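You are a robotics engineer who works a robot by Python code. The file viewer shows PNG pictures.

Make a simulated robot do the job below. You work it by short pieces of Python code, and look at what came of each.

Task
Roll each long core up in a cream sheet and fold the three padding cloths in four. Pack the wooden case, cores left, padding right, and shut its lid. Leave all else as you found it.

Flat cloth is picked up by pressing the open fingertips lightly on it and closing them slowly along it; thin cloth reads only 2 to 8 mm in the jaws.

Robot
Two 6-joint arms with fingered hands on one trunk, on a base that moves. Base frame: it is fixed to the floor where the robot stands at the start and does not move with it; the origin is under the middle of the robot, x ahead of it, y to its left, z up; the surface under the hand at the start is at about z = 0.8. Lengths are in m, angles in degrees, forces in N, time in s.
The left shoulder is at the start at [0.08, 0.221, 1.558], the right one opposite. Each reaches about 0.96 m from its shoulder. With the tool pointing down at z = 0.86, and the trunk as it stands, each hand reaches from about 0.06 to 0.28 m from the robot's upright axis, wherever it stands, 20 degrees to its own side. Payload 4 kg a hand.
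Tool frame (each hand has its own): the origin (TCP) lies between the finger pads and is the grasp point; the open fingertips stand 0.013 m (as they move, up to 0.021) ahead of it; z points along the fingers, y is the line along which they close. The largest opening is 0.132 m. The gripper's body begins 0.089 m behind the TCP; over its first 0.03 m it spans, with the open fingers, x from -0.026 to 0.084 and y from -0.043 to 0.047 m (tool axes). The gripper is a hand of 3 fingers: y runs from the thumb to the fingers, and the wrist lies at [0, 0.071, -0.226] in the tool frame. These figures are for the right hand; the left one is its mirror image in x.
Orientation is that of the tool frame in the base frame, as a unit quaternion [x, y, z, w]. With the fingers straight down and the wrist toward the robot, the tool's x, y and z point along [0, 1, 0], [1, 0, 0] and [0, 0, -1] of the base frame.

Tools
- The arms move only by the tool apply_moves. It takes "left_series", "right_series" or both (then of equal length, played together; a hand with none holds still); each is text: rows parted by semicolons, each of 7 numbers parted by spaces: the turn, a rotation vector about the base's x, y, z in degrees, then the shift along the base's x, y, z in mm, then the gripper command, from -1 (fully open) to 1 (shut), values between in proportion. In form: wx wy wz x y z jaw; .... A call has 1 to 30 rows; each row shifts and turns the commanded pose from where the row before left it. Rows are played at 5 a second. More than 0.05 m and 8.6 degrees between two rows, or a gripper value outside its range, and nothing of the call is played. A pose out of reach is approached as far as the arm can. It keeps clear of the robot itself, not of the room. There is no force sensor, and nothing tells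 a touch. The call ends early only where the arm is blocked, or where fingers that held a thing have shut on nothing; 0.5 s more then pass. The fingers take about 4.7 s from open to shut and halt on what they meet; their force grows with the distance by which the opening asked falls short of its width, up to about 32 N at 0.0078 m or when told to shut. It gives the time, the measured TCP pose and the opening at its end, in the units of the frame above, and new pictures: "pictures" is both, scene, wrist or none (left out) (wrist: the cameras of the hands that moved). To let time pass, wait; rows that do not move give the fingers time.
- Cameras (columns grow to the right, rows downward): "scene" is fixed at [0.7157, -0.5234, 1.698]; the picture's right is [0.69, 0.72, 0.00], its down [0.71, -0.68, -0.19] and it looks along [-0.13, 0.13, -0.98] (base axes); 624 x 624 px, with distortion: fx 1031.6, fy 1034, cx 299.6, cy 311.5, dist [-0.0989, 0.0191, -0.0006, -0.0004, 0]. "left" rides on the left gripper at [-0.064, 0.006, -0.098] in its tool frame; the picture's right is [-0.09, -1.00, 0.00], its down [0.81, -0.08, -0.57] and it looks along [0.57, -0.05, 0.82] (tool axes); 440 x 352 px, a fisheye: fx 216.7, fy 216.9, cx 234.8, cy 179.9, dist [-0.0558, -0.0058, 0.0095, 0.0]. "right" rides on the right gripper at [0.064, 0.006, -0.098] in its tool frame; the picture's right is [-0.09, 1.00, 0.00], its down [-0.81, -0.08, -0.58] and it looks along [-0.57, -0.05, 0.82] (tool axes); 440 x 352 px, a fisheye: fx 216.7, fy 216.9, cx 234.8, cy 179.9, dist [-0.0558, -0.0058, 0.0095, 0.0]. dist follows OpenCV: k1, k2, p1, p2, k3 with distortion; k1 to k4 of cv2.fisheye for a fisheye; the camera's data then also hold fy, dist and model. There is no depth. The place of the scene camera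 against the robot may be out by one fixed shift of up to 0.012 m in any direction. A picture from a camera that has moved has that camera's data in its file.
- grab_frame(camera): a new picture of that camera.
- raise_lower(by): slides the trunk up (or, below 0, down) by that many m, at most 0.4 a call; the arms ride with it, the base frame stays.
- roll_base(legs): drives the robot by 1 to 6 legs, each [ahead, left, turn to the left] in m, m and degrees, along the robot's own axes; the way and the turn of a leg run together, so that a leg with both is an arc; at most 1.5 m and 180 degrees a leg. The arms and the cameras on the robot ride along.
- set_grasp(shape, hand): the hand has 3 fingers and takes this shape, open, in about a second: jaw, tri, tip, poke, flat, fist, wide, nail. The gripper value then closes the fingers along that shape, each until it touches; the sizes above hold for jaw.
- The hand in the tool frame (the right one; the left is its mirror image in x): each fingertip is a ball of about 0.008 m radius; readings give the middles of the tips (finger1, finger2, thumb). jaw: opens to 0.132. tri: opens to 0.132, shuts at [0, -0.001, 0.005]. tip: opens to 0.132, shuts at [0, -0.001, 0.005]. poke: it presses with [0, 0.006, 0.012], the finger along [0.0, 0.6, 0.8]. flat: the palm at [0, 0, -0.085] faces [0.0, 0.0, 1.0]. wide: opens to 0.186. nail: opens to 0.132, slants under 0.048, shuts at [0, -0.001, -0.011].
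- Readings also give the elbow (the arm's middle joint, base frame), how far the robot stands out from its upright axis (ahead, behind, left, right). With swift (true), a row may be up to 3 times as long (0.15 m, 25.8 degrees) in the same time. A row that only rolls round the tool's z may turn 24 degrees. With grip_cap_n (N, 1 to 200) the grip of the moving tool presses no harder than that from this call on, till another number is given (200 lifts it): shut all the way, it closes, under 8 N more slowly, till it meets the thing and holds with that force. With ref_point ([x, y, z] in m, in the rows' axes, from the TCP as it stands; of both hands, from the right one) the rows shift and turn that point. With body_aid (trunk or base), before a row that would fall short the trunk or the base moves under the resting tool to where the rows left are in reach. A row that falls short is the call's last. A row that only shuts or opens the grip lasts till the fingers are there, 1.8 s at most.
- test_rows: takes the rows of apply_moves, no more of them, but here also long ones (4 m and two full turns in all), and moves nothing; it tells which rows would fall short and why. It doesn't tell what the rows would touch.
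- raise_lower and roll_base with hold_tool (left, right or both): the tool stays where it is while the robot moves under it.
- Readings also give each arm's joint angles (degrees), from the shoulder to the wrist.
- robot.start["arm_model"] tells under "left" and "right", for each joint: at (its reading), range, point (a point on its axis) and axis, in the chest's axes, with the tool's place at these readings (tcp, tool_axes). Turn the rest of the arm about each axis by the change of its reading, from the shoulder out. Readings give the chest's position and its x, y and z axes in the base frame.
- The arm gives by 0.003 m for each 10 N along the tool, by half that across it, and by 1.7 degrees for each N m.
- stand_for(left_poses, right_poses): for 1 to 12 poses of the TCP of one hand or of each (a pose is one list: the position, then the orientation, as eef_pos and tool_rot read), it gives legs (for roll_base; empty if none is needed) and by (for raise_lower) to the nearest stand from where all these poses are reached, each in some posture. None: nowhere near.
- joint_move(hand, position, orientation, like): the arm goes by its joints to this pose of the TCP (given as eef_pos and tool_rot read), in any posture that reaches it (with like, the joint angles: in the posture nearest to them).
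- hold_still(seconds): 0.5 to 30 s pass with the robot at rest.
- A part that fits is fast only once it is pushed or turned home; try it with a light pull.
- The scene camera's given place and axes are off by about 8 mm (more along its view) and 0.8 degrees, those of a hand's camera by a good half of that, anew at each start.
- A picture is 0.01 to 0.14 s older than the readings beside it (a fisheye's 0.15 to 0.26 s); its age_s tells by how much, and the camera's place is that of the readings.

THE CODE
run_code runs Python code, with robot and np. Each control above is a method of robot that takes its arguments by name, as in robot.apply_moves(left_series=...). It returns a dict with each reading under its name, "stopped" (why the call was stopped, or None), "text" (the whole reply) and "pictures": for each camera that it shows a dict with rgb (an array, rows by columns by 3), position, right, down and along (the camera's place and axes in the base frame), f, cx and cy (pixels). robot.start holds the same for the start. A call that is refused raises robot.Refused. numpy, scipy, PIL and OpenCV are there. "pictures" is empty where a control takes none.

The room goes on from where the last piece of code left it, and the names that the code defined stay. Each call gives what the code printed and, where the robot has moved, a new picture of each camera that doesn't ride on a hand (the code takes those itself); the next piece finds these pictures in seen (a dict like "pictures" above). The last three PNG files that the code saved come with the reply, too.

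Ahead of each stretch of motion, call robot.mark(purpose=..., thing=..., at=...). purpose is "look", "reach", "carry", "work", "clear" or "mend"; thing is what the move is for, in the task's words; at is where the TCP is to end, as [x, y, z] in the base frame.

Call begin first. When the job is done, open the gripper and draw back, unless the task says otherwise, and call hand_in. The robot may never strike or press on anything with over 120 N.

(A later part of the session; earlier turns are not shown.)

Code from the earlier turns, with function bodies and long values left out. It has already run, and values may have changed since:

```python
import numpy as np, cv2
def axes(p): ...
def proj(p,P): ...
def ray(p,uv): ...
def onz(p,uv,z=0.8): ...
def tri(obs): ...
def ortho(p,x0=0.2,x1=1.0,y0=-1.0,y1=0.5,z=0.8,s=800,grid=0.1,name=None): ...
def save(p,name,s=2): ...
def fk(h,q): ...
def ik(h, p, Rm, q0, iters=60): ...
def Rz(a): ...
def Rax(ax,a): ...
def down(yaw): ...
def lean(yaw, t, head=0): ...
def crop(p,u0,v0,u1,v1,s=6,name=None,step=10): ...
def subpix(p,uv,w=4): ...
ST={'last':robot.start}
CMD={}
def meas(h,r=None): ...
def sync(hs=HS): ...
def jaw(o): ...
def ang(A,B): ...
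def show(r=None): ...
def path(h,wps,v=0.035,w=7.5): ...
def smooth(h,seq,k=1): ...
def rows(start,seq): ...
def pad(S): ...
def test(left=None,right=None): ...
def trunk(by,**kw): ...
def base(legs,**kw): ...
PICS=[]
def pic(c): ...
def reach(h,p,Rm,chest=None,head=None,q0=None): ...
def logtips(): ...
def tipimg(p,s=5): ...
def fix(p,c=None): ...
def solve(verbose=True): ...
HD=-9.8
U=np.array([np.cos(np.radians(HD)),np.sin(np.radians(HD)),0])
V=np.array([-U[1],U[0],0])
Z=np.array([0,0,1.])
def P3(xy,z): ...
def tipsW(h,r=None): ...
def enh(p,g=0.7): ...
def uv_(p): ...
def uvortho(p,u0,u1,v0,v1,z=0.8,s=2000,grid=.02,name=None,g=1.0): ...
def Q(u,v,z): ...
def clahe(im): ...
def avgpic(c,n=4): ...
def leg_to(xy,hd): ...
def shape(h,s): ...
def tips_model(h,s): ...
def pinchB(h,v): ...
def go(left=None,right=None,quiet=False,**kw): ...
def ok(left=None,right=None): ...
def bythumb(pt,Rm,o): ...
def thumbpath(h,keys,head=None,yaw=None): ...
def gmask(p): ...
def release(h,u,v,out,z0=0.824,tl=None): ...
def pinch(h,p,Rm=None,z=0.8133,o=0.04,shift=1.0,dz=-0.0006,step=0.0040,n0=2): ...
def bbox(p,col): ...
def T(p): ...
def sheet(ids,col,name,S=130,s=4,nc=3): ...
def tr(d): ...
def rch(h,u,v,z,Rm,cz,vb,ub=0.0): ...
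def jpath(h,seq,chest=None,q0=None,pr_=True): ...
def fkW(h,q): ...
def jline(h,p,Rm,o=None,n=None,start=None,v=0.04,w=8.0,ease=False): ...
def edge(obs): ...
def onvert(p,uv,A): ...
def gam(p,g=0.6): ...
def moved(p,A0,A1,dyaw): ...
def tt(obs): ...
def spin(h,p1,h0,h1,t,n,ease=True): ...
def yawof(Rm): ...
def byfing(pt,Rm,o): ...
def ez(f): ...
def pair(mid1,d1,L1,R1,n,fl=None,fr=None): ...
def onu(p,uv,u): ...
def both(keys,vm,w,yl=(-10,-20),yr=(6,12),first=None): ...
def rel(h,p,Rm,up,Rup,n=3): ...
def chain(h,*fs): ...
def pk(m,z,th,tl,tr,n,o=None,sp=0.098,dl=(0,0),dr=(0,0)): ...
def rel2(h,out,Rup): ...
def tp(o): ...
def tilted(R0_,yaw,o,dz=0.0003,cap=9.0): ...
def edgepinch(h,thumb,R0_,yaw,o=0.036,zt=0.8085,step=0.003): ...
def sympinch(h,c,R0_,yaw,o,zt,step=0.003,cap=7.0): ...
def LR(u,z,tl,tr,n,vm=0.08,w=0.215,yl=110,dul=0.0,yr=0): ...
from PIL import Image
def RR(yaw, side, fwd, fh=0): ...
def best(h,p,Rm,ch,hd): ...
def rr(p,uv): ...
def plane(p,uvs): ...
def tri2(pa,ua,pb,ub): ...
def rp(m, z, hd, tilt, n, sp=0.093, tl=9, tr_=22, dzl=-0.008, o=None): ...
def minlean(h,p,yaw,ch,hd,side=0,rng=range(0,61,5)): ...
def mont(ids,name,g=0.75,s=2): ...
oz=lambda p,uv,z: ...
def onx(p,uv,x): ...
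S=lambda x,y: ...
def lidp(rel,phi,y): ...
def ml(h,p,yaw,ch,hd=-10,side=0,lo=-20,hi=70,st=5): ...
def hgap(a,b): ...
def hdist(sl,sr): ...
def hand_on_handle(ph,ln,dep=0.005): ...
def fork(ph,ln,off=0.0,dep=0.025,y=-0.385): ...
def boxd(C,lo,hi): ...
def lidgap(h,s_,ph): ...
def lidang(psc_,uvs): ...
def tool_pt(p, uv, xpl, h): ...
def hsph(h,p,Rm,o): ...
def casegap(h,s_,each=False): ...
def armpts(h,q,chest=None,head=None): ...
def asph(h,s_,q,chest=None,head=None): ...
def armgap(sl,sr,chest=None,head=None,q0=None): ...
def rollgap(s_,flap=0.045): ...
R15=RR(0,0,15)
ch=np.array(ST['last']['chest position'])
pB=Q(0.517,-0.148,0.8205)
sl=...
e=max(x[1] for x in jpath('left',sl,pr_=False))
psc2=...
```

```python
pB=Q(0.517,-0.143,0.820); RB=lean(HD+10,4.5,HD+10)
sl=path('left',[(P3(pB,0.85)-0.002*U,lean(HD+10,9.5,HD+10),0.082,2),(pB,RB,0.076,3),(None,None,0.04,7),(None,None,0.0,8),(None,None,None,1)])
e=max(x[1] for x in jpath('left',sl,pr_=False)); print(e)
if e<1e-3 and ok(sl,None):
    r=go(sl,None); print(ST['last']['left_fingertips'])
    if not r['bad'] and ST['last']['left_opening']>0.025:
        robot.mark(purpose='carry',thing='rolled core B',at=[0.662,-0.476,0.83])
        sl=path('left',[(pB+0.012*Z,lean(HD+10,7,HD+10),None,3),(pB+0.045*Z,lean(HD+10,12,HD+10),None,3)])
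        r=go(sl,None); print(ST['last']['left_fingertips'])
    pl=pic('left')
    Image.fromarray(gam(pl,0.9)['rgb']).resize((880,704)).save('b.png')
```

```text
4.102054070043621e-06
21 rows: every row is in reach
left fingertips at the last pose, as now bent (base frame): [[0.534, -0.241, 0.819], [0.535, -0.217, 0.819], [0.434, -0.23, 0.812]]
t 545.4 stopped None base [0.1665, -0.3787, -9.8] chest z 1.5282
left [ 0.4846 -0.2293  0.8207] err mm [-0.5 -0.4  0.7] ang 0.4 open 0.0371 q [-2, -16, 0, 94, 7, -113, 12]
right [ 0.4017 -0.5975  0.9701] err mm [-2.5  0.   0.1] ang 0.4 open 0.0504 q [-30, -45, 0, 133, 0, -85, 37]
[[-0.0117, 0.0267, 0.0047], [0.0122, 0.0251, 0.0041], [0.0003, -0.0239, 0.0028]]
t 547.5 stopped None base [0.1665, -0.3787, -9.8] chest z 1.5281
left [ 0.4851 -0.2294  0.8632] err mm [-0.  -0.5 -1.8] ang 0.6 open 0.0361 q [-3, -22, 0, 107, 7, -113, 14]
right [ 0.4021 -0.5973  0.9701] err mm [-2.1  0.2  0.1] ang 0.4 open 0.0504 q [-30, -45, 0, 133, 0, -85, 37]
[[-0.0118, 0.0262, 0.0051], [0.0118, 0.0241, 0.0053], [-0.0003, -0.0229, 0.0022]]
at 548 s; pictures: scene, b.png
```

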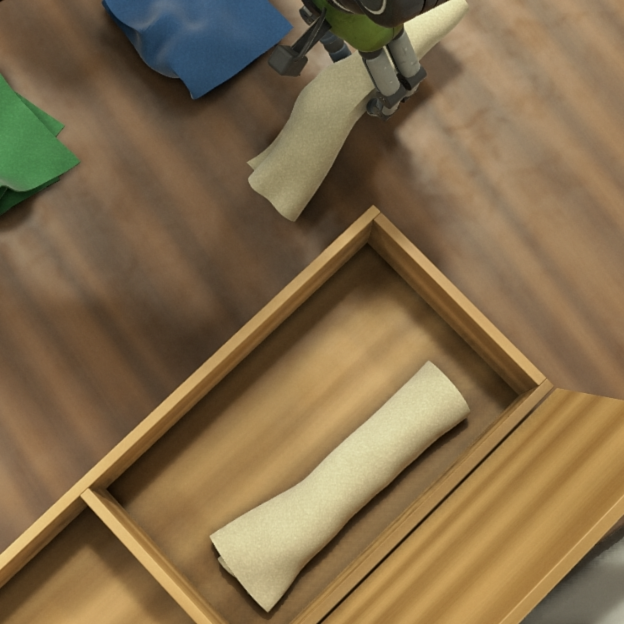

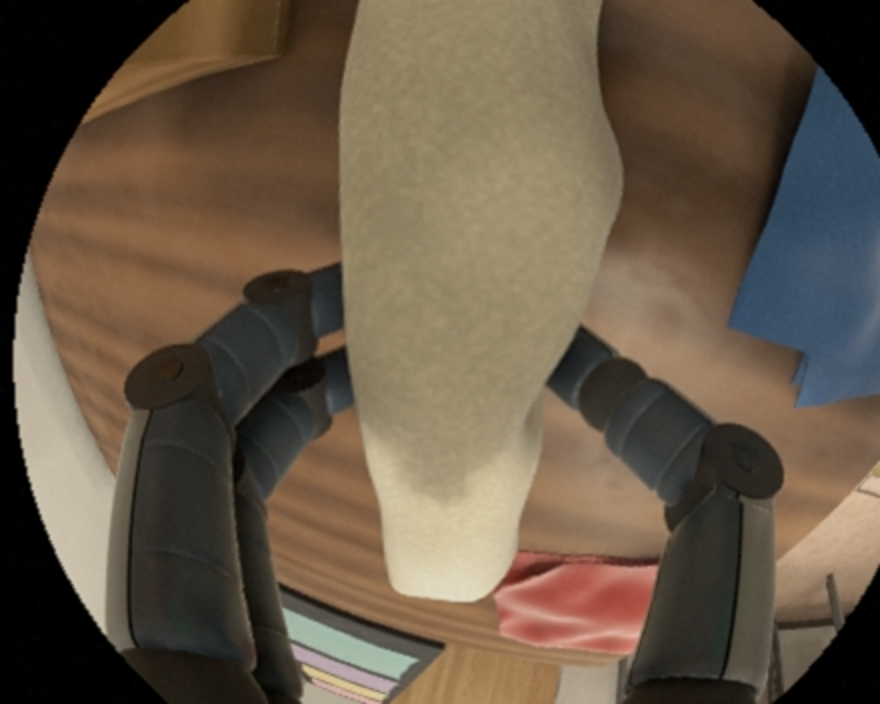

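```python
wl=[(Q(0.53,-0.15,0.92),lean(HD+10,22,HD+10),None,3),(Q(0.57,-0.19,0.96),lean(HD+10,29,HD+10),None,3),(np.array([0.645,-0.42,0.962]),RR(0,0,25),None,6),(np.array([0.668,-0.462,0.935]),RR(0,0,16),None,3),(np.array([0.671,-0.462,0.89]),RR(0,0,7),None,3)]
sl=smooth('left',path('left',wl),1)
e=max(x[1] for x in jpath('left',sl,pr_=False)); print(e,armgap(sl,None).min(),np.round([casegap('left',(s_[0],s_[1],0.034)) for s_ in sl],3),np.round([rollgap((s_[0]-0.014*V,s_[1],0),0.055) for s_ in sl],3))
if e<1e-3 and ok(sl,None):
    r=go(sl,None); print(ST['last']['left_fingertips'])
    pl=pic('left'); prr=pic('right')
    Image.fromarray(np.hstack([gam(pl,0.8)['rgb'],gam(prr,0.8)['rgb']])).resize((1760,704)).save('b.png')
```

```text
1.901629266464036e-05 0.159 [0.063 0.08  0.084 0.08  0.079 0.08  0.074 0.064 0.057 0.056 0.058 0.062
 0.061 0.06  0.056 0.049 0.04  0.034] [0.072 0.068 0.063 0.056 0.05  0.045 0.036 0.027 0.025 0.025 0.026 0.024
 0.017 0.011 0.008 0.005 0.005 0.005]
18 rows: every row is in reach
left fingertips at the last pose, as now bent (base frame): [[0.699, -0.474, 0.887], [0.697, -0.45, 0.888], [0.649, -0.462, 0.885]]
t 557.2 stopped None base [0.1665, -0.3787, -9.8] chest z 1.5282
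left [ 0.6728 -0.4635  0.8885] err mm [ 1.8 -1.5 -1.5] ang 0.3 open 0.0359 q [-24, 23, 0, 61, 19, -111, 36]
right [ 0.4032 -0.5983  0.9696] err mm [-1.  -0.8 -0.4] ang 0.4 open 0.0504 q [-30, -45, 0, 133, 0, -85, 37]
[[-0.0128, 0.0281, 0.0054], [0.0123, 0.0242, 0.0037], [-0.0004, -0.0219, 0.0018]]
at 559 s; pictures: scene, b.png
```

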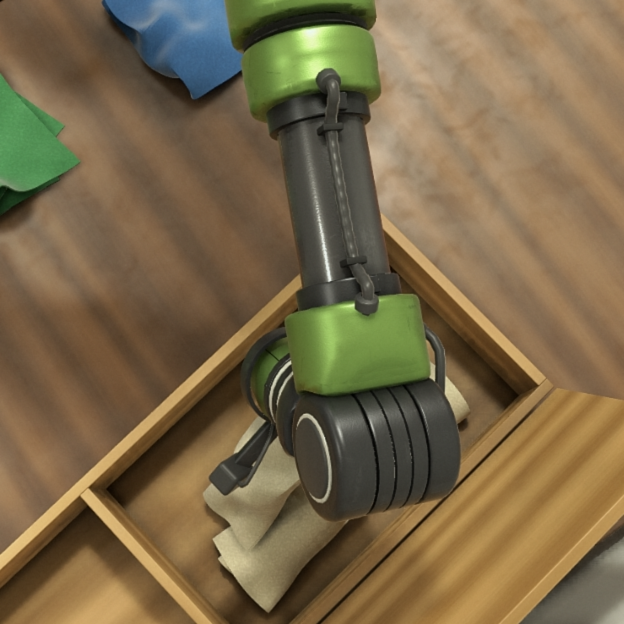

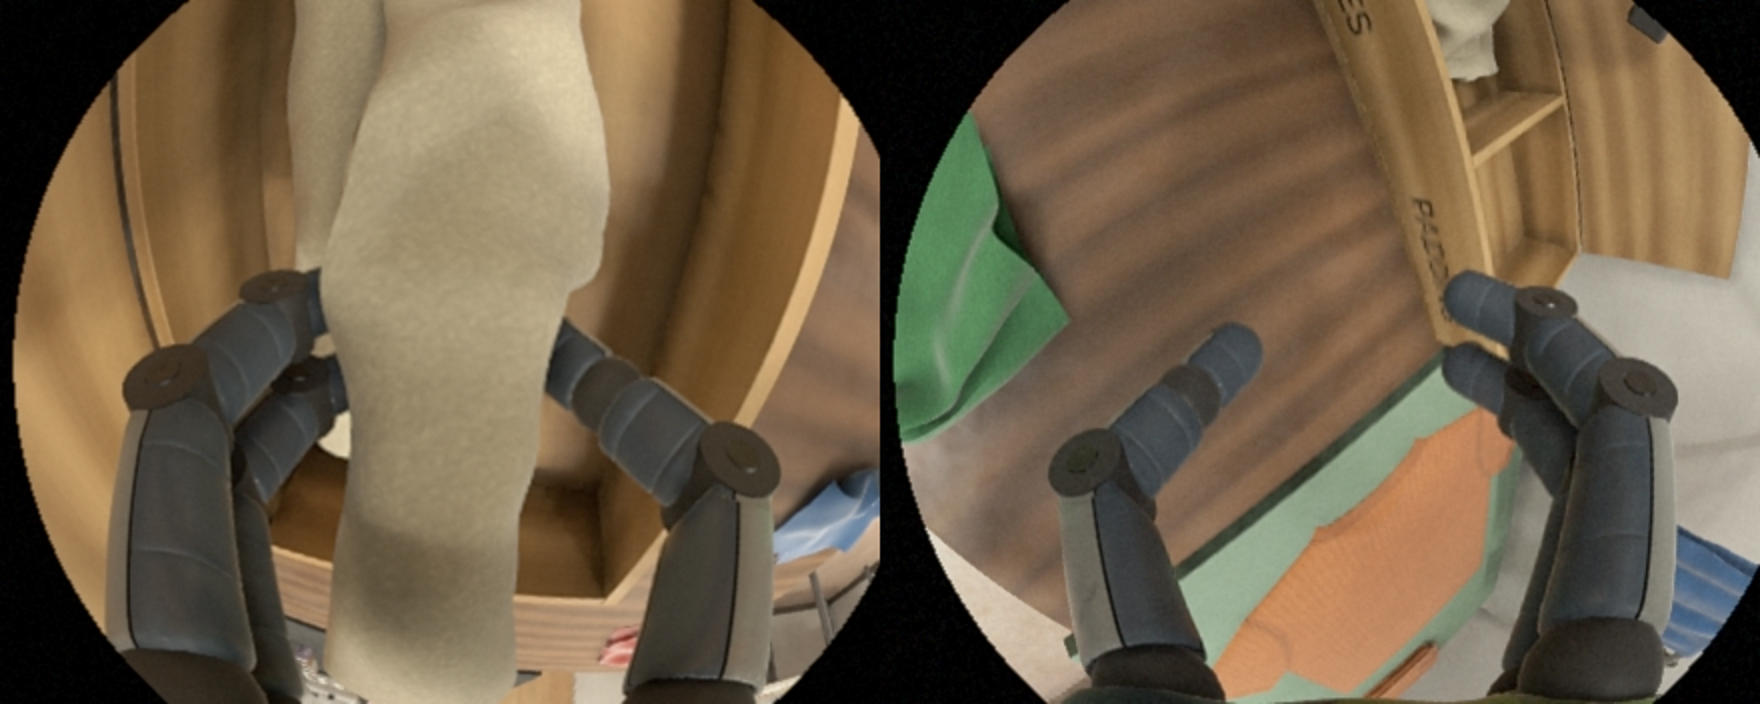

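```python
R4=RR(0,0,3.5)
sl=path('left',[(np.array([0.668,-0.458,0.858]),RR(0,0,4.5),0.0,3),(np.array([0.661,-0.455,0.8315]),R4,0.0,3),(None,None,0.032,2),(np.array([0.6645,-0.455,0.8315]),None,0.058,6),(None,None,None,1),(np.array([0.665,-0.455,0.862]),RR(0,0,4),0.062,3),(np.array([0.655,-0.46,0.945]),RR(0,0,20),0.066,4)])
e=max(x[1] for x in jpath('left',sl,pr_=False)); print(e,np.round([casegap('left',(s_[0],s_[1],max(s_[2],0.033))) for s_ in sl],3))
if e<1e-3 and ok(sl,None):
    r=go(sl[:6],None,quiet=True)
    if not r['bad']:
        robot.mark(purpose='clear',thing='rolled core B',at=sl[-1][0].tolist())
        r=go(sl[6:],None)
    pl=pic('left')
    Image.fromarray(gam(pl,0.8)['rgb']).resize((880,704)).save('b.png')
```

```text
8.784893287576029e-05 [0.03  0.025 0.021 0.015 0.01  0.007 0.007 0.007 0.007 0.006 0.005 0.004
 0.003 0.003 0.003 0.005 0.007 0.008 0.01  0.02  0.03  0.044]
22 rows: every row is in reach
left fingertips at the last pose, as now bent (base frame): [[0.682, -0.472, 0.95], [0.678, -0.448, 0.949], [0.635, -0.46, 0.936]]
t 570.3 stopped None base [0.1665, -0.3787, -9.8] chest z 1.5282
left [ 0.6542 -0.4601  0.9456] err mm [-0.8 -0.1  0.6] ang 0.3 open 0.0653 q [-28, 12, 0, 87, 14, -114, 42]
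right [ 0.4024 -0.5979  0.9698] err mm [-1.8 -0.4 -0.2] ang 0.4 open 0.0504 q [-30, -45, 0, 133, 0, -85, 37]
at 570 s; pictures: scene, b.png
```

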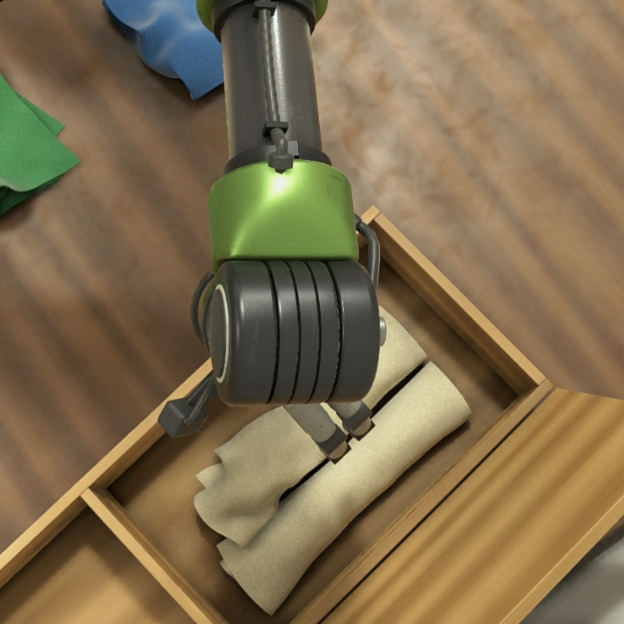

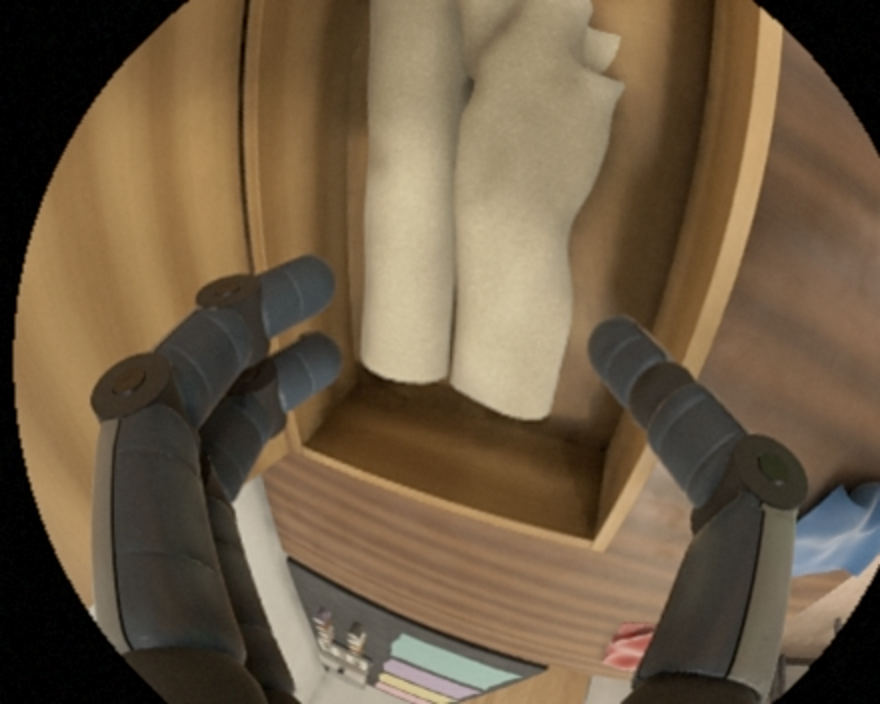

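```python
psc2=avgpic('scene') if False else pic('scene')
_=crop(gam(psc2,0.9),170,380,370,624,s=5,name='a.png')
_=crop(gam(pl,0.9),160,0,330,225,s=5,name='b.png')
_=ortho(fix(pl),0.58,0.79,-0.66,-0.30,z=0.83,s=2600,grid=0.02,name='c.png')
```

```text
at 570 s; pictures: a.png, b.png, c.png
```

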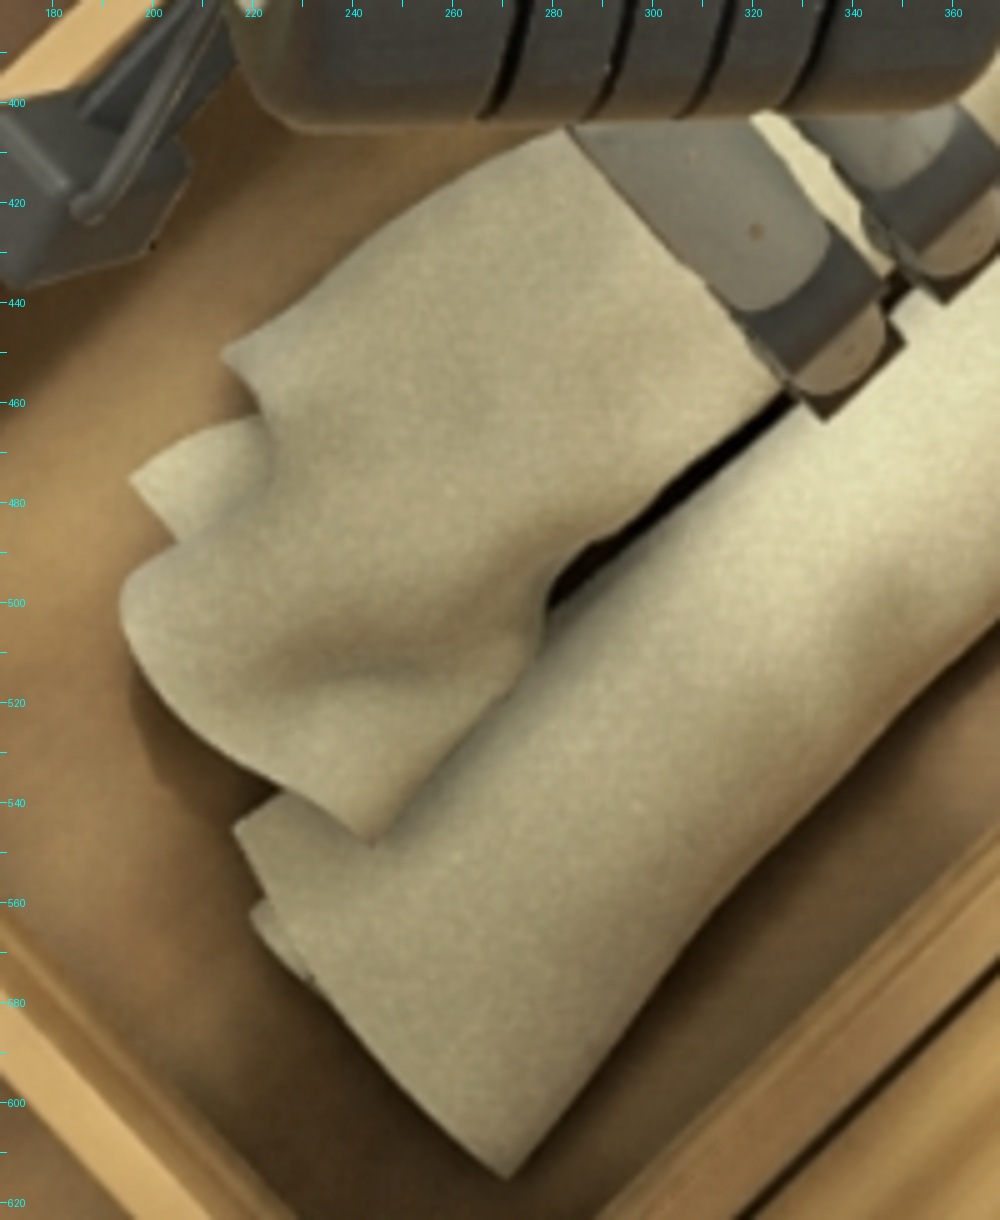

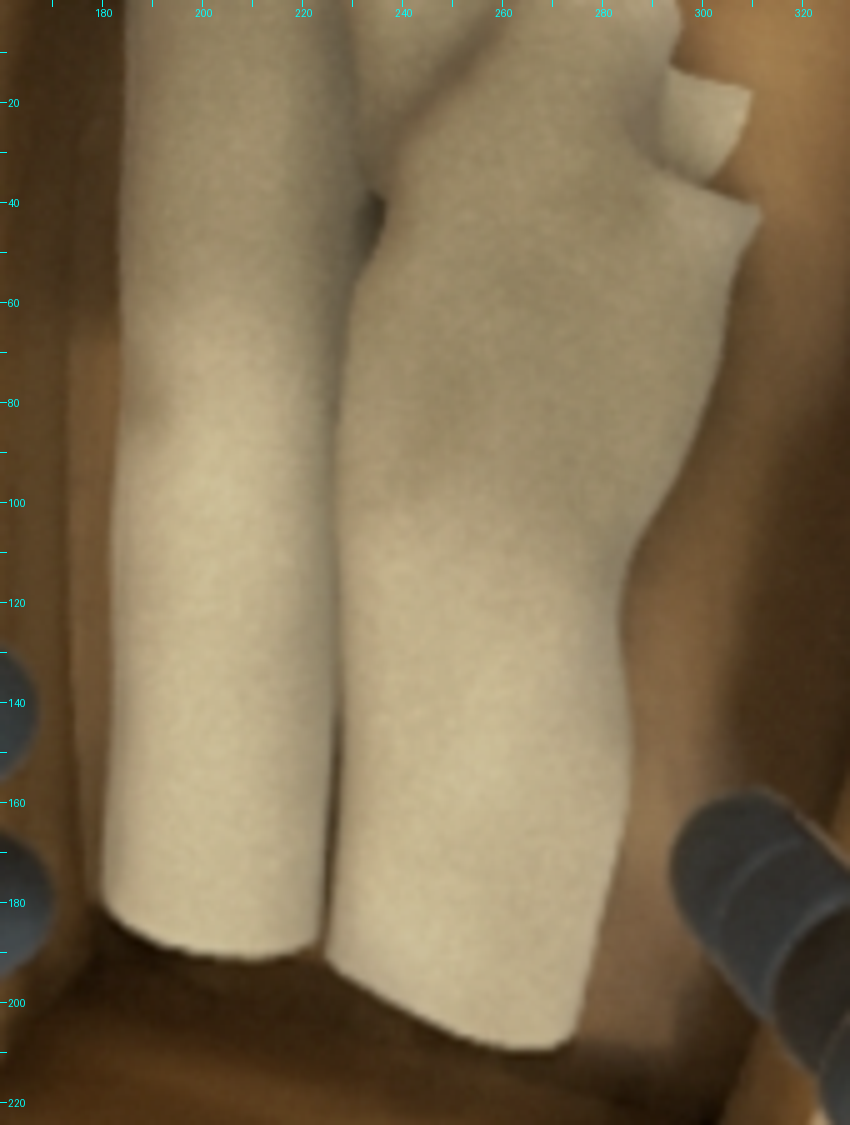

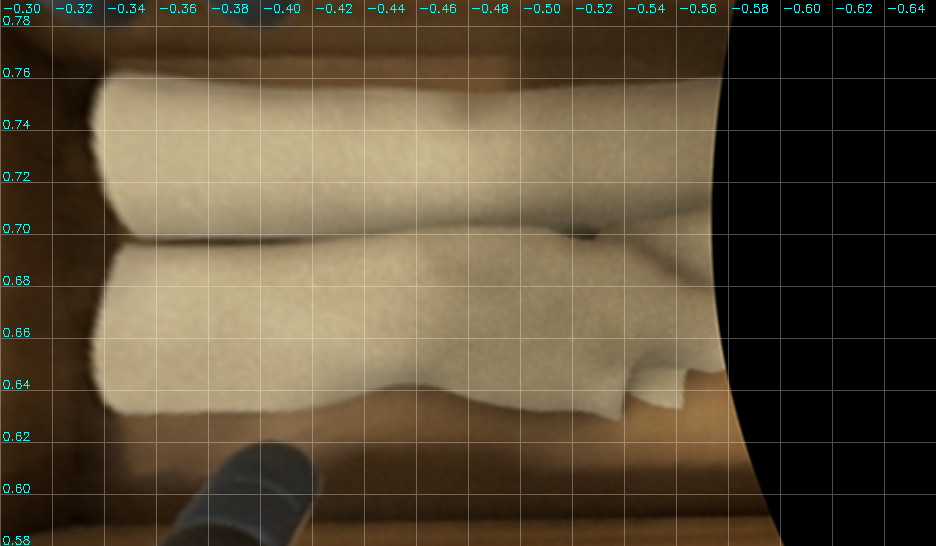

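```python
_=uvortho(gam(PICS[123],0.8),0.26,0.48,-0.57,-0.33,z=0.812,s=3600,name='a.png')
_=crop(gam(prr,0.7),0,40,120,240,s=5,name='b.png')
items=[(i,p) for i,p in enumerate(PICS) if i>255 and p['cam']!='scene']
for i,p in items:
    pb=np.ravel(proj(p,Q(0.36,-0.22,0.81))); print(i,p['cam'],T(np.asarray(p['position'])).round(2),pb.round(),end=' | ')
```

```text
256 right [0.34 0.09 1.03] [420. 192.] | 258 left [ 0.52 -0.36  1.05] [443. 304.] | 259 right [ 0.64 -0.4   1.08] [-10000. -10000.] | 261 left [ 0.52 -0.36  1.05] [443. 303.] | 262 right [ 0.69 -0.4   1.08] [-10000. -10000.] | 264 left [ 0.81 -0.31  1.15] [491. 262.] | 265 right [ 0.52 -0.42  1.1 ] [-10000. -10000.] | 268 left [ 0.83 -0.31  1.15] [489. 253.] | 270 left [ 0.87 -0.31  1.15] [478. 233.] | 271 right [ 0.52 -0.42  1.1 ] [-10000. -10000.] | 272 left [0.51 0.08 0.98] [-10000. -10000.] | 273 right [ 0.51 -0.08  0.98] [ 87. 217.] | 274 left [0.52 0.08 0.92] [-10000. -10000.] | 275 right [ 0.52 -0.08  0.92] [ 72. 249.] | 276 left [0.52 0.08 0.98] [-10000. -10000.] | 277 right [ 0.52 -0.09  0.99] [ 76. 208.] | 279 left [0.53 0.08 0.91] [-10000. -10000.] | 280 right [ 0.53 -0.09  0.91] [ 70. 237.] | 281 left [0.53 0.08 0.96] [-10000. -10000.] | 282 right [ 0.53 -0.09  0.95] [ 81. 215.] | 284 left [0.53 0.08 0.96] [-10000. -10000.] | 285 left [ 0.79 -0.41  0.98] [435. 287.] | 286 right [ 0.44 -0.45  1.05] [-10000. -10000.] | 287 left [ 0.74 -0.4   1.04] [436. 280.] | 289 left [ 0.5  -0.22  0.98] [429. 131.] | 291 left [ 0.51 -0.21  0.96] [437. 133.] | 292 left [ 0.75 -0.41  0.99] [413. 259.] | 293 right [ 0.44 -0.45  1.05] [-10000. -10000.] | 294 left [ 0.71 -0.41  1.04] [418. 267.] |
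at 570 s; pictures: a.png, b.png
```

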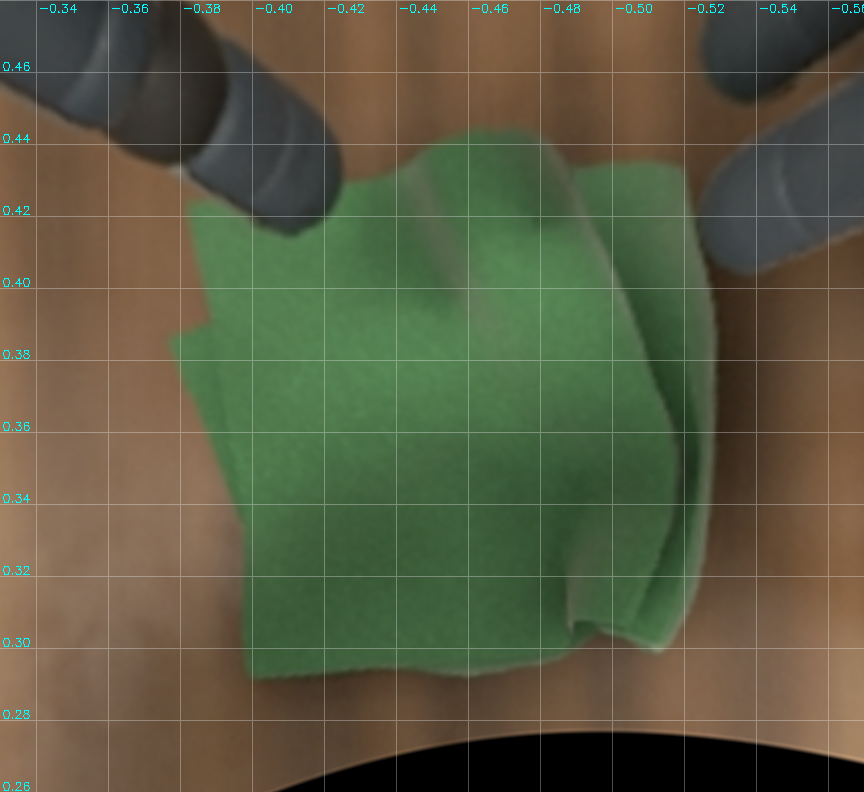

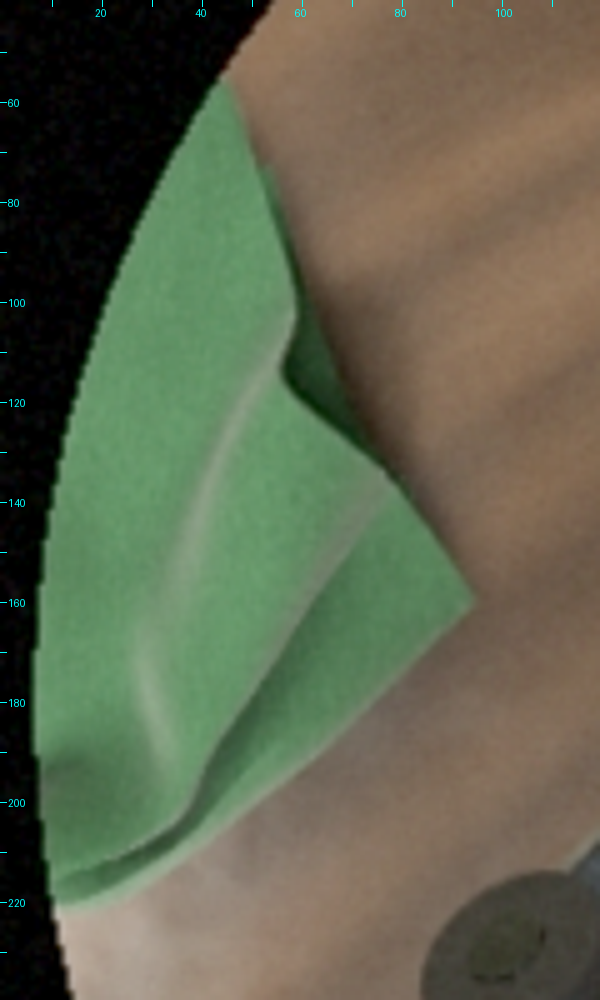

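```python
def eh(c,z,hd,fwd,sl_=7,sr_=17,sp=0.088,o=(0,0),fl=None,yl=180,yr=0):
    # closed-edge hold: c = midpoint (base xy), hd = heading normal to the edge (base deg)
    d=Rz(hd)@np.array([0,1,0.]); m=np.array([c[0],c[1],z])
    return (m+d*sp/2,RR(hd+yl,-sl_,fwd if fl is None else fl,hd),o[0]),(m-d*sp/2,RR(hd+yr,sr_,fwd,hd),o[1])
q0s={'left':[[-20,10,0,80,-30,-60,-140],[-20,10,0,80,30,-60,140]],'right':[[0,10,0,80,0,-100,0]]}
def ev(L,R_,ch,hd):
    a=best('left',L[0],L[1],ch,hd); b=best('right',R_[0],R_[1],ch,hd)
    A_,ra=asph('left',L,a[0],ch,hd); B_,rb=asph('right',R_,b[0],ch,hd); g=(np.linalg.norm(A_[:,None]-B_[None],axis=2)-ra[:,None]-rb[None]).min()
    return 'L%s %.3f R%s %.3f gap %.3f'%(np.round(a[0]).astype(int).tolist(),a[1],np.round(b[0]).astype(int).tolist(),b[1],g)
for cz in (1.528,1.48):
    ch=Q(0.0,-0.39,cz); print('pick stand',cz)
    print(' ',ev(*eh(Q(0.305,-0.457,0),0.815,HD,5,fl=-3,o=(0.04,0.04)),ch,HD))
    for u_,z_,f in ((0.36,0.89,20),(0.42,0.96,32),(0.42,1.03,42)): print(' ',u_,z_,f,ev(*eh(Q(u_,-0.457,0),z_,HD,f),ch,HD))
    for ub,vb,hd in ((0.23,-0.385,-10),(0.23,-0.37,-22)):
        ch=Q(ub,vb,cz); print('case stand',ub,vb,hd)
        for x,z_,f in ((0.68,1.03,40),(0.755,0.94,30),(0.70,0.895,22),(0.647,0.855,14)):
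            L,R_=eh((x,-0.735),z_,0,f); print(' ',x,z_,f,ev(L,R_,ch,hd),'case %.3f %.3f'%(casegap('left',L),casegap('right',R_)))
```

```text
pick stand 1.528
  L[-52, -13, 0, 90, -31, -53, -112] 0.000 R[-8, -12, 0, 88, 19, -110, 3] 0.000 gap 0.015
  0.36 0.89 20 L[-57, -17, 0, 99, -58, -52, -97] 0.000 R[-8, -15, 0, 104, 17, -108, 2] 0.000 gap 0.016
  0.42 0.96 32 L[-53, -16, 0, 105, -67, -49, -98] 0.000 R[-8, -13, 0, 114, 15, -107, 2] 0.000 gap 0.016
  0.42 1.03 42 L[-57, -18, 0, 113, -76, -53, -97] 0.000 R[-9, -18, 0, 127, 13, -106, 2] 0.000 gap 0.016
case stand 0.23 -0.385 -10
  0.68 1.03 40 L[-55, 19, 0, 73, -78, -61, -92] 0.000 R[16, 11, 0, 97, 12, -115, -33] 0.000 gap 0.010 case 0.124 0.122
  0.755 0.94 30 L[-46, 32, 0, 42, -78, -47, -79] 0.000 R[11, 28, 0, 59, 8, -102, -30] 0.000 gap 0.016 case 0.028 0.026
  0.7 0.895 22 L[-48, 30, 0, 41, -69, -49, -81] 0.000 R[12, 25, 0, 56, 5, -104, -31] 0.000 gap 0.016 case 0.031 0.033
  0.647 0.855 14 L[-51, 29, 0, 39, -61, -49, -82] 0.000 R[13, 24, 0, 52, 2, -106, -31] 0.000 gap 0.016 case 0.001 0.000
case stand 0.23 -0.37 -22
  0.68 1.03 40 L[-47, 14, 0, 80, -77, -65, -93] 0.000 R[3, 18, 0, 87, 12, -112, -32] 0.000 gap 0.016 case 0.124 0.122
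  0.755 0.94 30 L[-37, 24, 0, 55, -73, -52, -85] 0.000 R[-1, 40, 0, 39, 8, -94, -31] 0.000 gap 0.016 case 0.028 0.026
  0.7 0.895 22 L[-40, 22, 0, 54, -66, -54, -86] 0.000 R[0, 37, 0, 36, 5, -96, -31] 0.000 gap 0.016 case 0.031 0.033
  0.647 0.855 14 L[-43, 21, 0, 51, -58, -54, -85] 0.000 R[0, 37, 0, 28, 2, -96, -31] 0.000 gap 0.016 case 0.001 0.000
pick stand 1.48
  L[-52, -15, 0, 100, -29, -60, -116] 0.000 R[-8, -14, 0, 98, 20, -115, 5] 0.016 gap 0.015
  0.36 0.89 20 L[-57, -18, 0, 108, -53, -57, -105] 0.000 R[-8, -15, 0, 113, 18, -115, 5] 0.005 gap 0.016
  0.42 0.96 32 L[-53, -16, 0, 113, -61, -53, -108] 0.000 R[-8, -12, 0, 121, 16, -115, 4] 0.002 gap 0.016
  0.42 1.03 42 L[-57, -18, 0, 120, -71, -55, -106] 0.000 R[-9, -15, 0, 133, 14, -115, 4] 0.000 gap 0.016
case stand 0.23 -0.385 -10
  0.68 1.03 40 L[-55, 18, 0, 81, -74, -63, -101] 0.000 R[17, 13, 0, 103, 13, -115, -31] 0.050 gap 0.008 case 0.124 0.122
  0.755 0.94 30 L[-46, 28, 0, 56, -69, -51, -93] 0.000 R[11, 27, 0, 68, 9, -111, -29] 0.000 gap 0.016 case 0.028 0.026
  0.7 0.895 22 L[-48, 26, 0, 56, -61, -53, -94] 0.000 R[12, 24, 0, 67, 5, -114, -30] 0.000 gap 0.016 case 0.031 0.033
  0.647 0.855 14 L[-51, 24, 0, 55, -53, -55, -95] 0.000 R[13, 21, 0, 64, 2, -115, -31] 0.004 gap 0.016 case 0.001 0.000
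case stand 0.23 -0.37 -22
  0.68 1.03 40 L[-47, 14, 0, 87, -74, -67, -102] 0.000 R[3, 20, 0, 93, 13, -115, -31] 0.028 gap 0.012 case 0.124 0.122
  0.755 0.94 30 L[-37, 21, 0, 67, -67, -55, -96] 0.000 R[-1, 37, 0, 52, 9, -104, -30] 0.000 gap 0.016 case 0.028 0.026
  0.7 0.895 22 L[-40, 19, 0, 66, -60, -58, -96] 0.000 R[0, 33, 0, 51, 6, -107, -30] 0.000 gap 0.016 case 0.031 0.033
  0.647 0.855 14 L[-43, 18, 0, 65, -53, -60, -95] 0.000 R[0, 31, 0, 49, 2, -110, -30] 0.000 gap 0.016 case 0.001 0.000
at 570 s; pictures: none, as the robot has not moved
```

```python
SP=Q(0.0,-0.385,0)
robot.mark(purpose='reach',thing='green padding cloth',at=Q(0.31,-0.457,0.815).tolist())
r=base([leg_to(SP,-9.8)])
L,R_=eh(Q(0.315,-0.457,0),0.872,HD,14,sr_=20,sp=0.10,o=(0.045,0.045),fl=0)
mid=(Q(0.42,-0.34,0.925),lean(HD-90,10,HD),0.055)
sl=smooth('left',chain('left',lambda:jline('left',*mid),lambda:path('left',[(L[0],L[1],L[2])],w=8.0)),1)
sr=path('right',[(Q(0.30,-0.545,0.93),RR(HD,12,28,HD),0.048,len(sl)-8),(R_[0],R_[1],R_[2],8)]); sr=smooth('right',sr,1)
_=jpath('left',sl[::3]); _=jpath('right',sr[::4]); g=armgap(sl,sr); print(len(sl),g); print(ok(sl,sr))
```

```text
t 572.6 stopped None base [-0.0635, -0.3818, -9.8] chest z 1.5282
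left [ 0.4236 -0.463   0.9461] err mm [0. 0. 0.] ang 0.0 open 0.0653 q [-28, 12, 0, 87, 14, -114, 42]
right [ 0.1717 -0.6006  0.9702] err mm [0. 0. 0.] ang 0.0 open 0.0504 q [-30, -45, 0, 133, 0, -85, 37]
[ 0.497 -0.385  0.944] [-29, 12, 0, 86, 10, -114, 34] 0.000
[ 0.491 -0.386  0.937] [-32, 9, 0, 88, -3, -113, 12] 0.000
[ 0.474 -0.382  0.93 ] [-34, 6, 0, 90, -15, -113, -11] 0.000
[ 0.449 -0.367  0.925] [-36, 4, 0, 92, -27, -112, -34] 0.000
[ 0.42  -0.344  0.924] [-39, 2, 0, 93, -39, -112, -56] 0.000
[ 0.394 -0.357  0.912] [-44, -5, 0, 98, -41, -99, -70] 0.000
[ 0.368 -0.374  0.899] [-48, -10, 0, 100, -41, -86, -83] 0.000
[ 0.341 -0.39   0.885] [-50, -14, 0, 102, -38, -72, -98] 0.000
[ 0.315 -0.407  0.872] [-52, -16, 0, 102, -32, -59, -115] 0.000
[ 0.273 -0.562  0.968] [-25, -44, 0, 132, 2, -86, 31] 0.000
[ 0.28  -0.557  0.958] [-18, -41, 0, 130, 5, -90, 21] 0.000
[ 0.287 -0.553  0.949] [-12, -38, 0, 128, 7, -94, 12] 0.000
[ 0.293 -0.549  0.939] [-8, -35, 0, 125, 9, -99, 5] 0.000
[ 0.3   -0.544  0.929] [-5, -31, 0, 122, 11, -103, 0] 0.000
[ 0.308 -0.526  0.901] [-5, -25, 0, 114, 15, -108, -1] 0.000
[ 0.315 -0.507  0.872] [-5, -18, 0, 103, 19, -111, -1] 0.000
25 [0.167 0.155 0.144 0.135 0.127 0.122 0.12  0.122 0.127 0.128 0.125 0.119
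 0.108 0.098 0.089 0.077 0.069 0.062 0.058 0.056 0.057 0.059 0.053 0.044
 0.034]
25 rows: every row is in reach
left fingertips at the last pose, as now bent (base frame): [[0.204, -0.436, 0.865], [0.2, -0.459, 0.868], [0.284, -0.462, 0.867]]
right fingertips at the last pose, as now bent (base frame): [[0.26, -0.546, 0.879], [0.258, -0.568, 0.871], [0.195, -0.546, 0.86]]
True
at 573 s; pictures: scene
```

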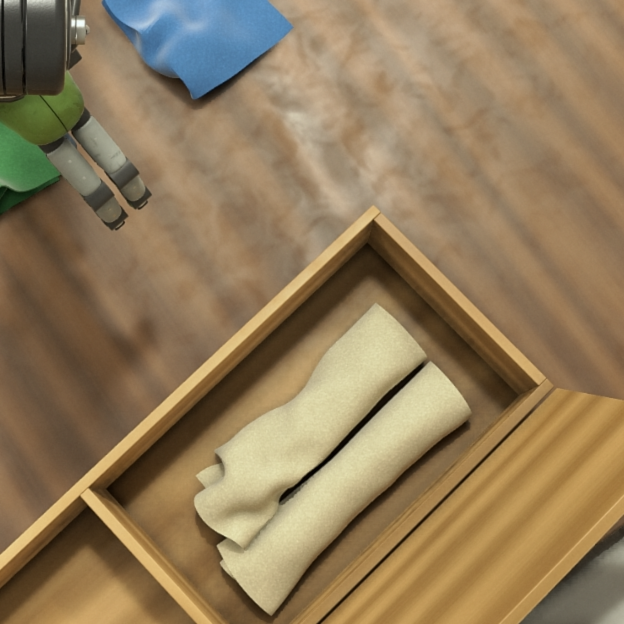

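```python
r=go(sl,sr)
pl=pic('left'); prr=pic('right')
Image.fromarray(np.hstack([gam(pl,0.7)['rgb'],gam(prr,0.7)['rgb']])).resize((1760,704)).save('b.png')
_=uvortho(gam(pl,0.7),0.24,0.48,-0.57,-0.33,z=0.81,s=3600,name='c.png')
_=uvortho(gam(prr,0.7),0.24,0.48,-0.57,-0.33,z=0.81,s=3600,name='d.png')
```

```text
t 578.0 stopped None base [-0.0633, -0.3818, -9.8] chest z 1.5282
left [ 0.2426 -0.4537  0.8713] err mm [ 1.5  1.  -0.7] ang 0.4 open 0.0454 q [-53, -17, 0, 103, -33, -59, -114]
right [ 0.2257 -0.5525  0.8718] err mm [ 1.6  0.7 -0.2] ang 0.2 open 0.0452 q [-6, -19, 0, 104, 19, -110, 0]
at 578 s; pictures: scene, b.png, c.png, d.png
```

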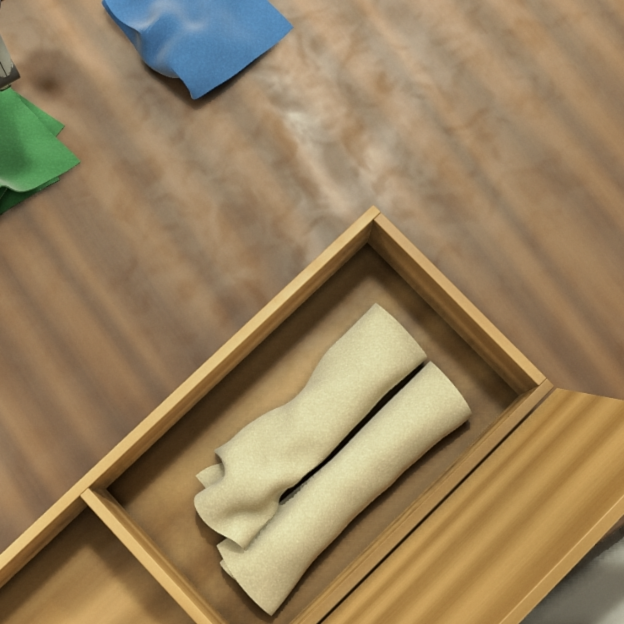

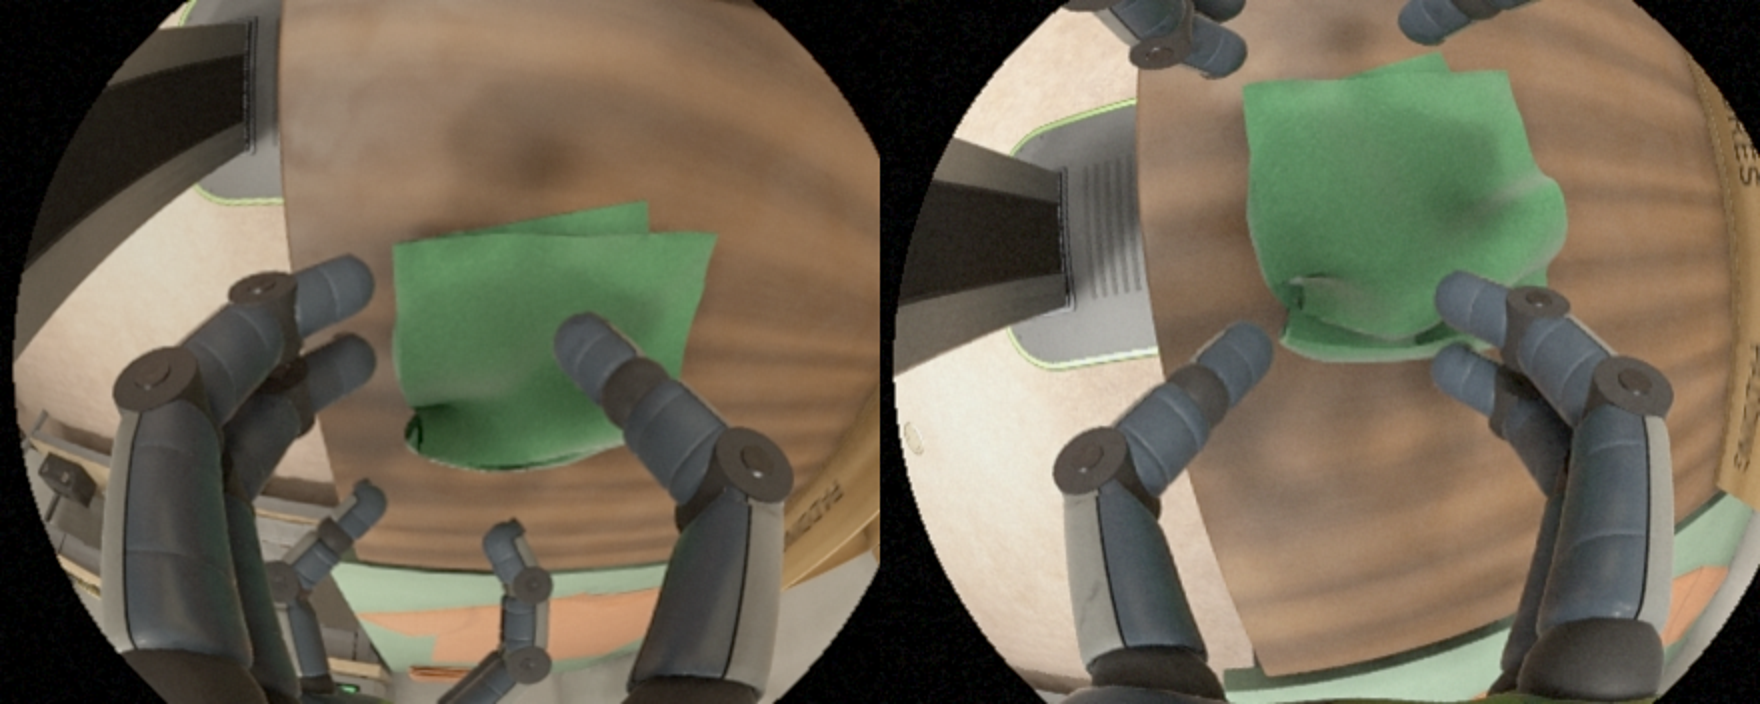

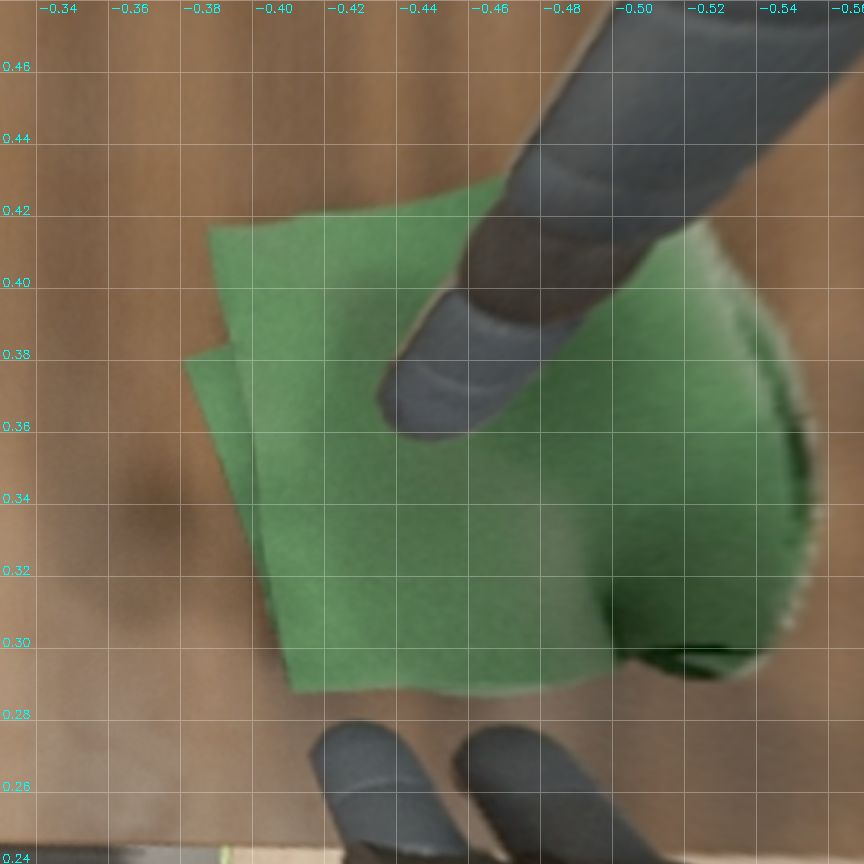

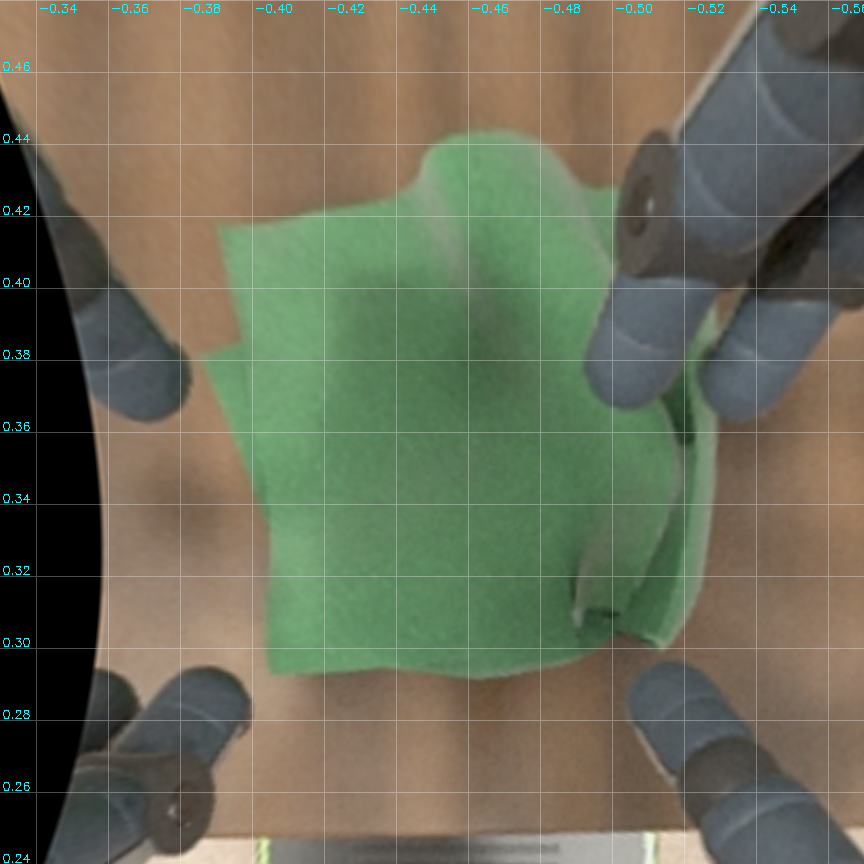

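```python
def two_pinch(pl_,Rl_,ol,pr_,Rr_,or_,nl,nr_,shift=0.8,dz=-0.001,n=9):
    out=[]
    for h,p_,R_,o_,nn in (('left',pl_,Rl_,ol,nl),('right',pr_,Rr_,or_,nr_)):
        out.append(path(h,[(p_+0.022*Z-0.002*nn,R_,o_+0.003,3),(p_+0.004*Z,None,o_,2),(p_,None,None,2),(None,None,None,1),(p_+shift*(o_/2-0.003)*nn+dz*Z,None,0.0,n),(None,None,None,2)]))
    return out
pGl=Q(0.303,-0.424,0.8163); RGl=RR(HD+180,-7,-5,HD); pGr=Q(0.309,-0.504,0.8168); RGr=RR(HD,20,8,HD)
sl,sr=two_pinch(pGl,RGl,0.033,pGr,RGr,0.036,U,U)
print(armgap(sl,sr),max(x[1] for x in jpath('left',sl,pr_=False)),max(x[1] for x in jpath('right',sr,pr_=False)))
for h,s_ in (('left',sl[7]),('right',sr[7])):
    C,r_=hsph(h,*s_); print(h,[T(C[i]).round(4).tolist() for i in (0,9,18)])
print(ok(sl,sr))
```

```text
[0.027 0.021 0.014 0.014 0.014 0.014 0.014 0.014 0.014 0.014 0.014 0.014
 0.014 0.014 0.014 0.014 0.014 0.014 0.014] 0.00017286027686350247 0.0001475799598250677
left [[0.2783, -0.4365, 0.8149], [0.278, -0.4127, 0.812], [0.3277, -0.4246, 0.8092]]
right [[0.3348, -0.491, 0.8198], [0.336, -0.5136, 0.8117], [0.2832, -0.5023, 0.8084]]
19 rows: every row is in reach
left fingertips at the last pose, as now bent (base frame): [[0.209, -0.454, 0.811], [0.205, -0.478, 0.813], [0.269, -0.477, 0.808]]
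right fingertips at the last pose, as now bent (base frame): [[0.265, -0.543, 0.819], [0.261, -0.566, 0.811], [0.202, -0.544, 0.807]]
True
at 578 s; pictures: scene
```

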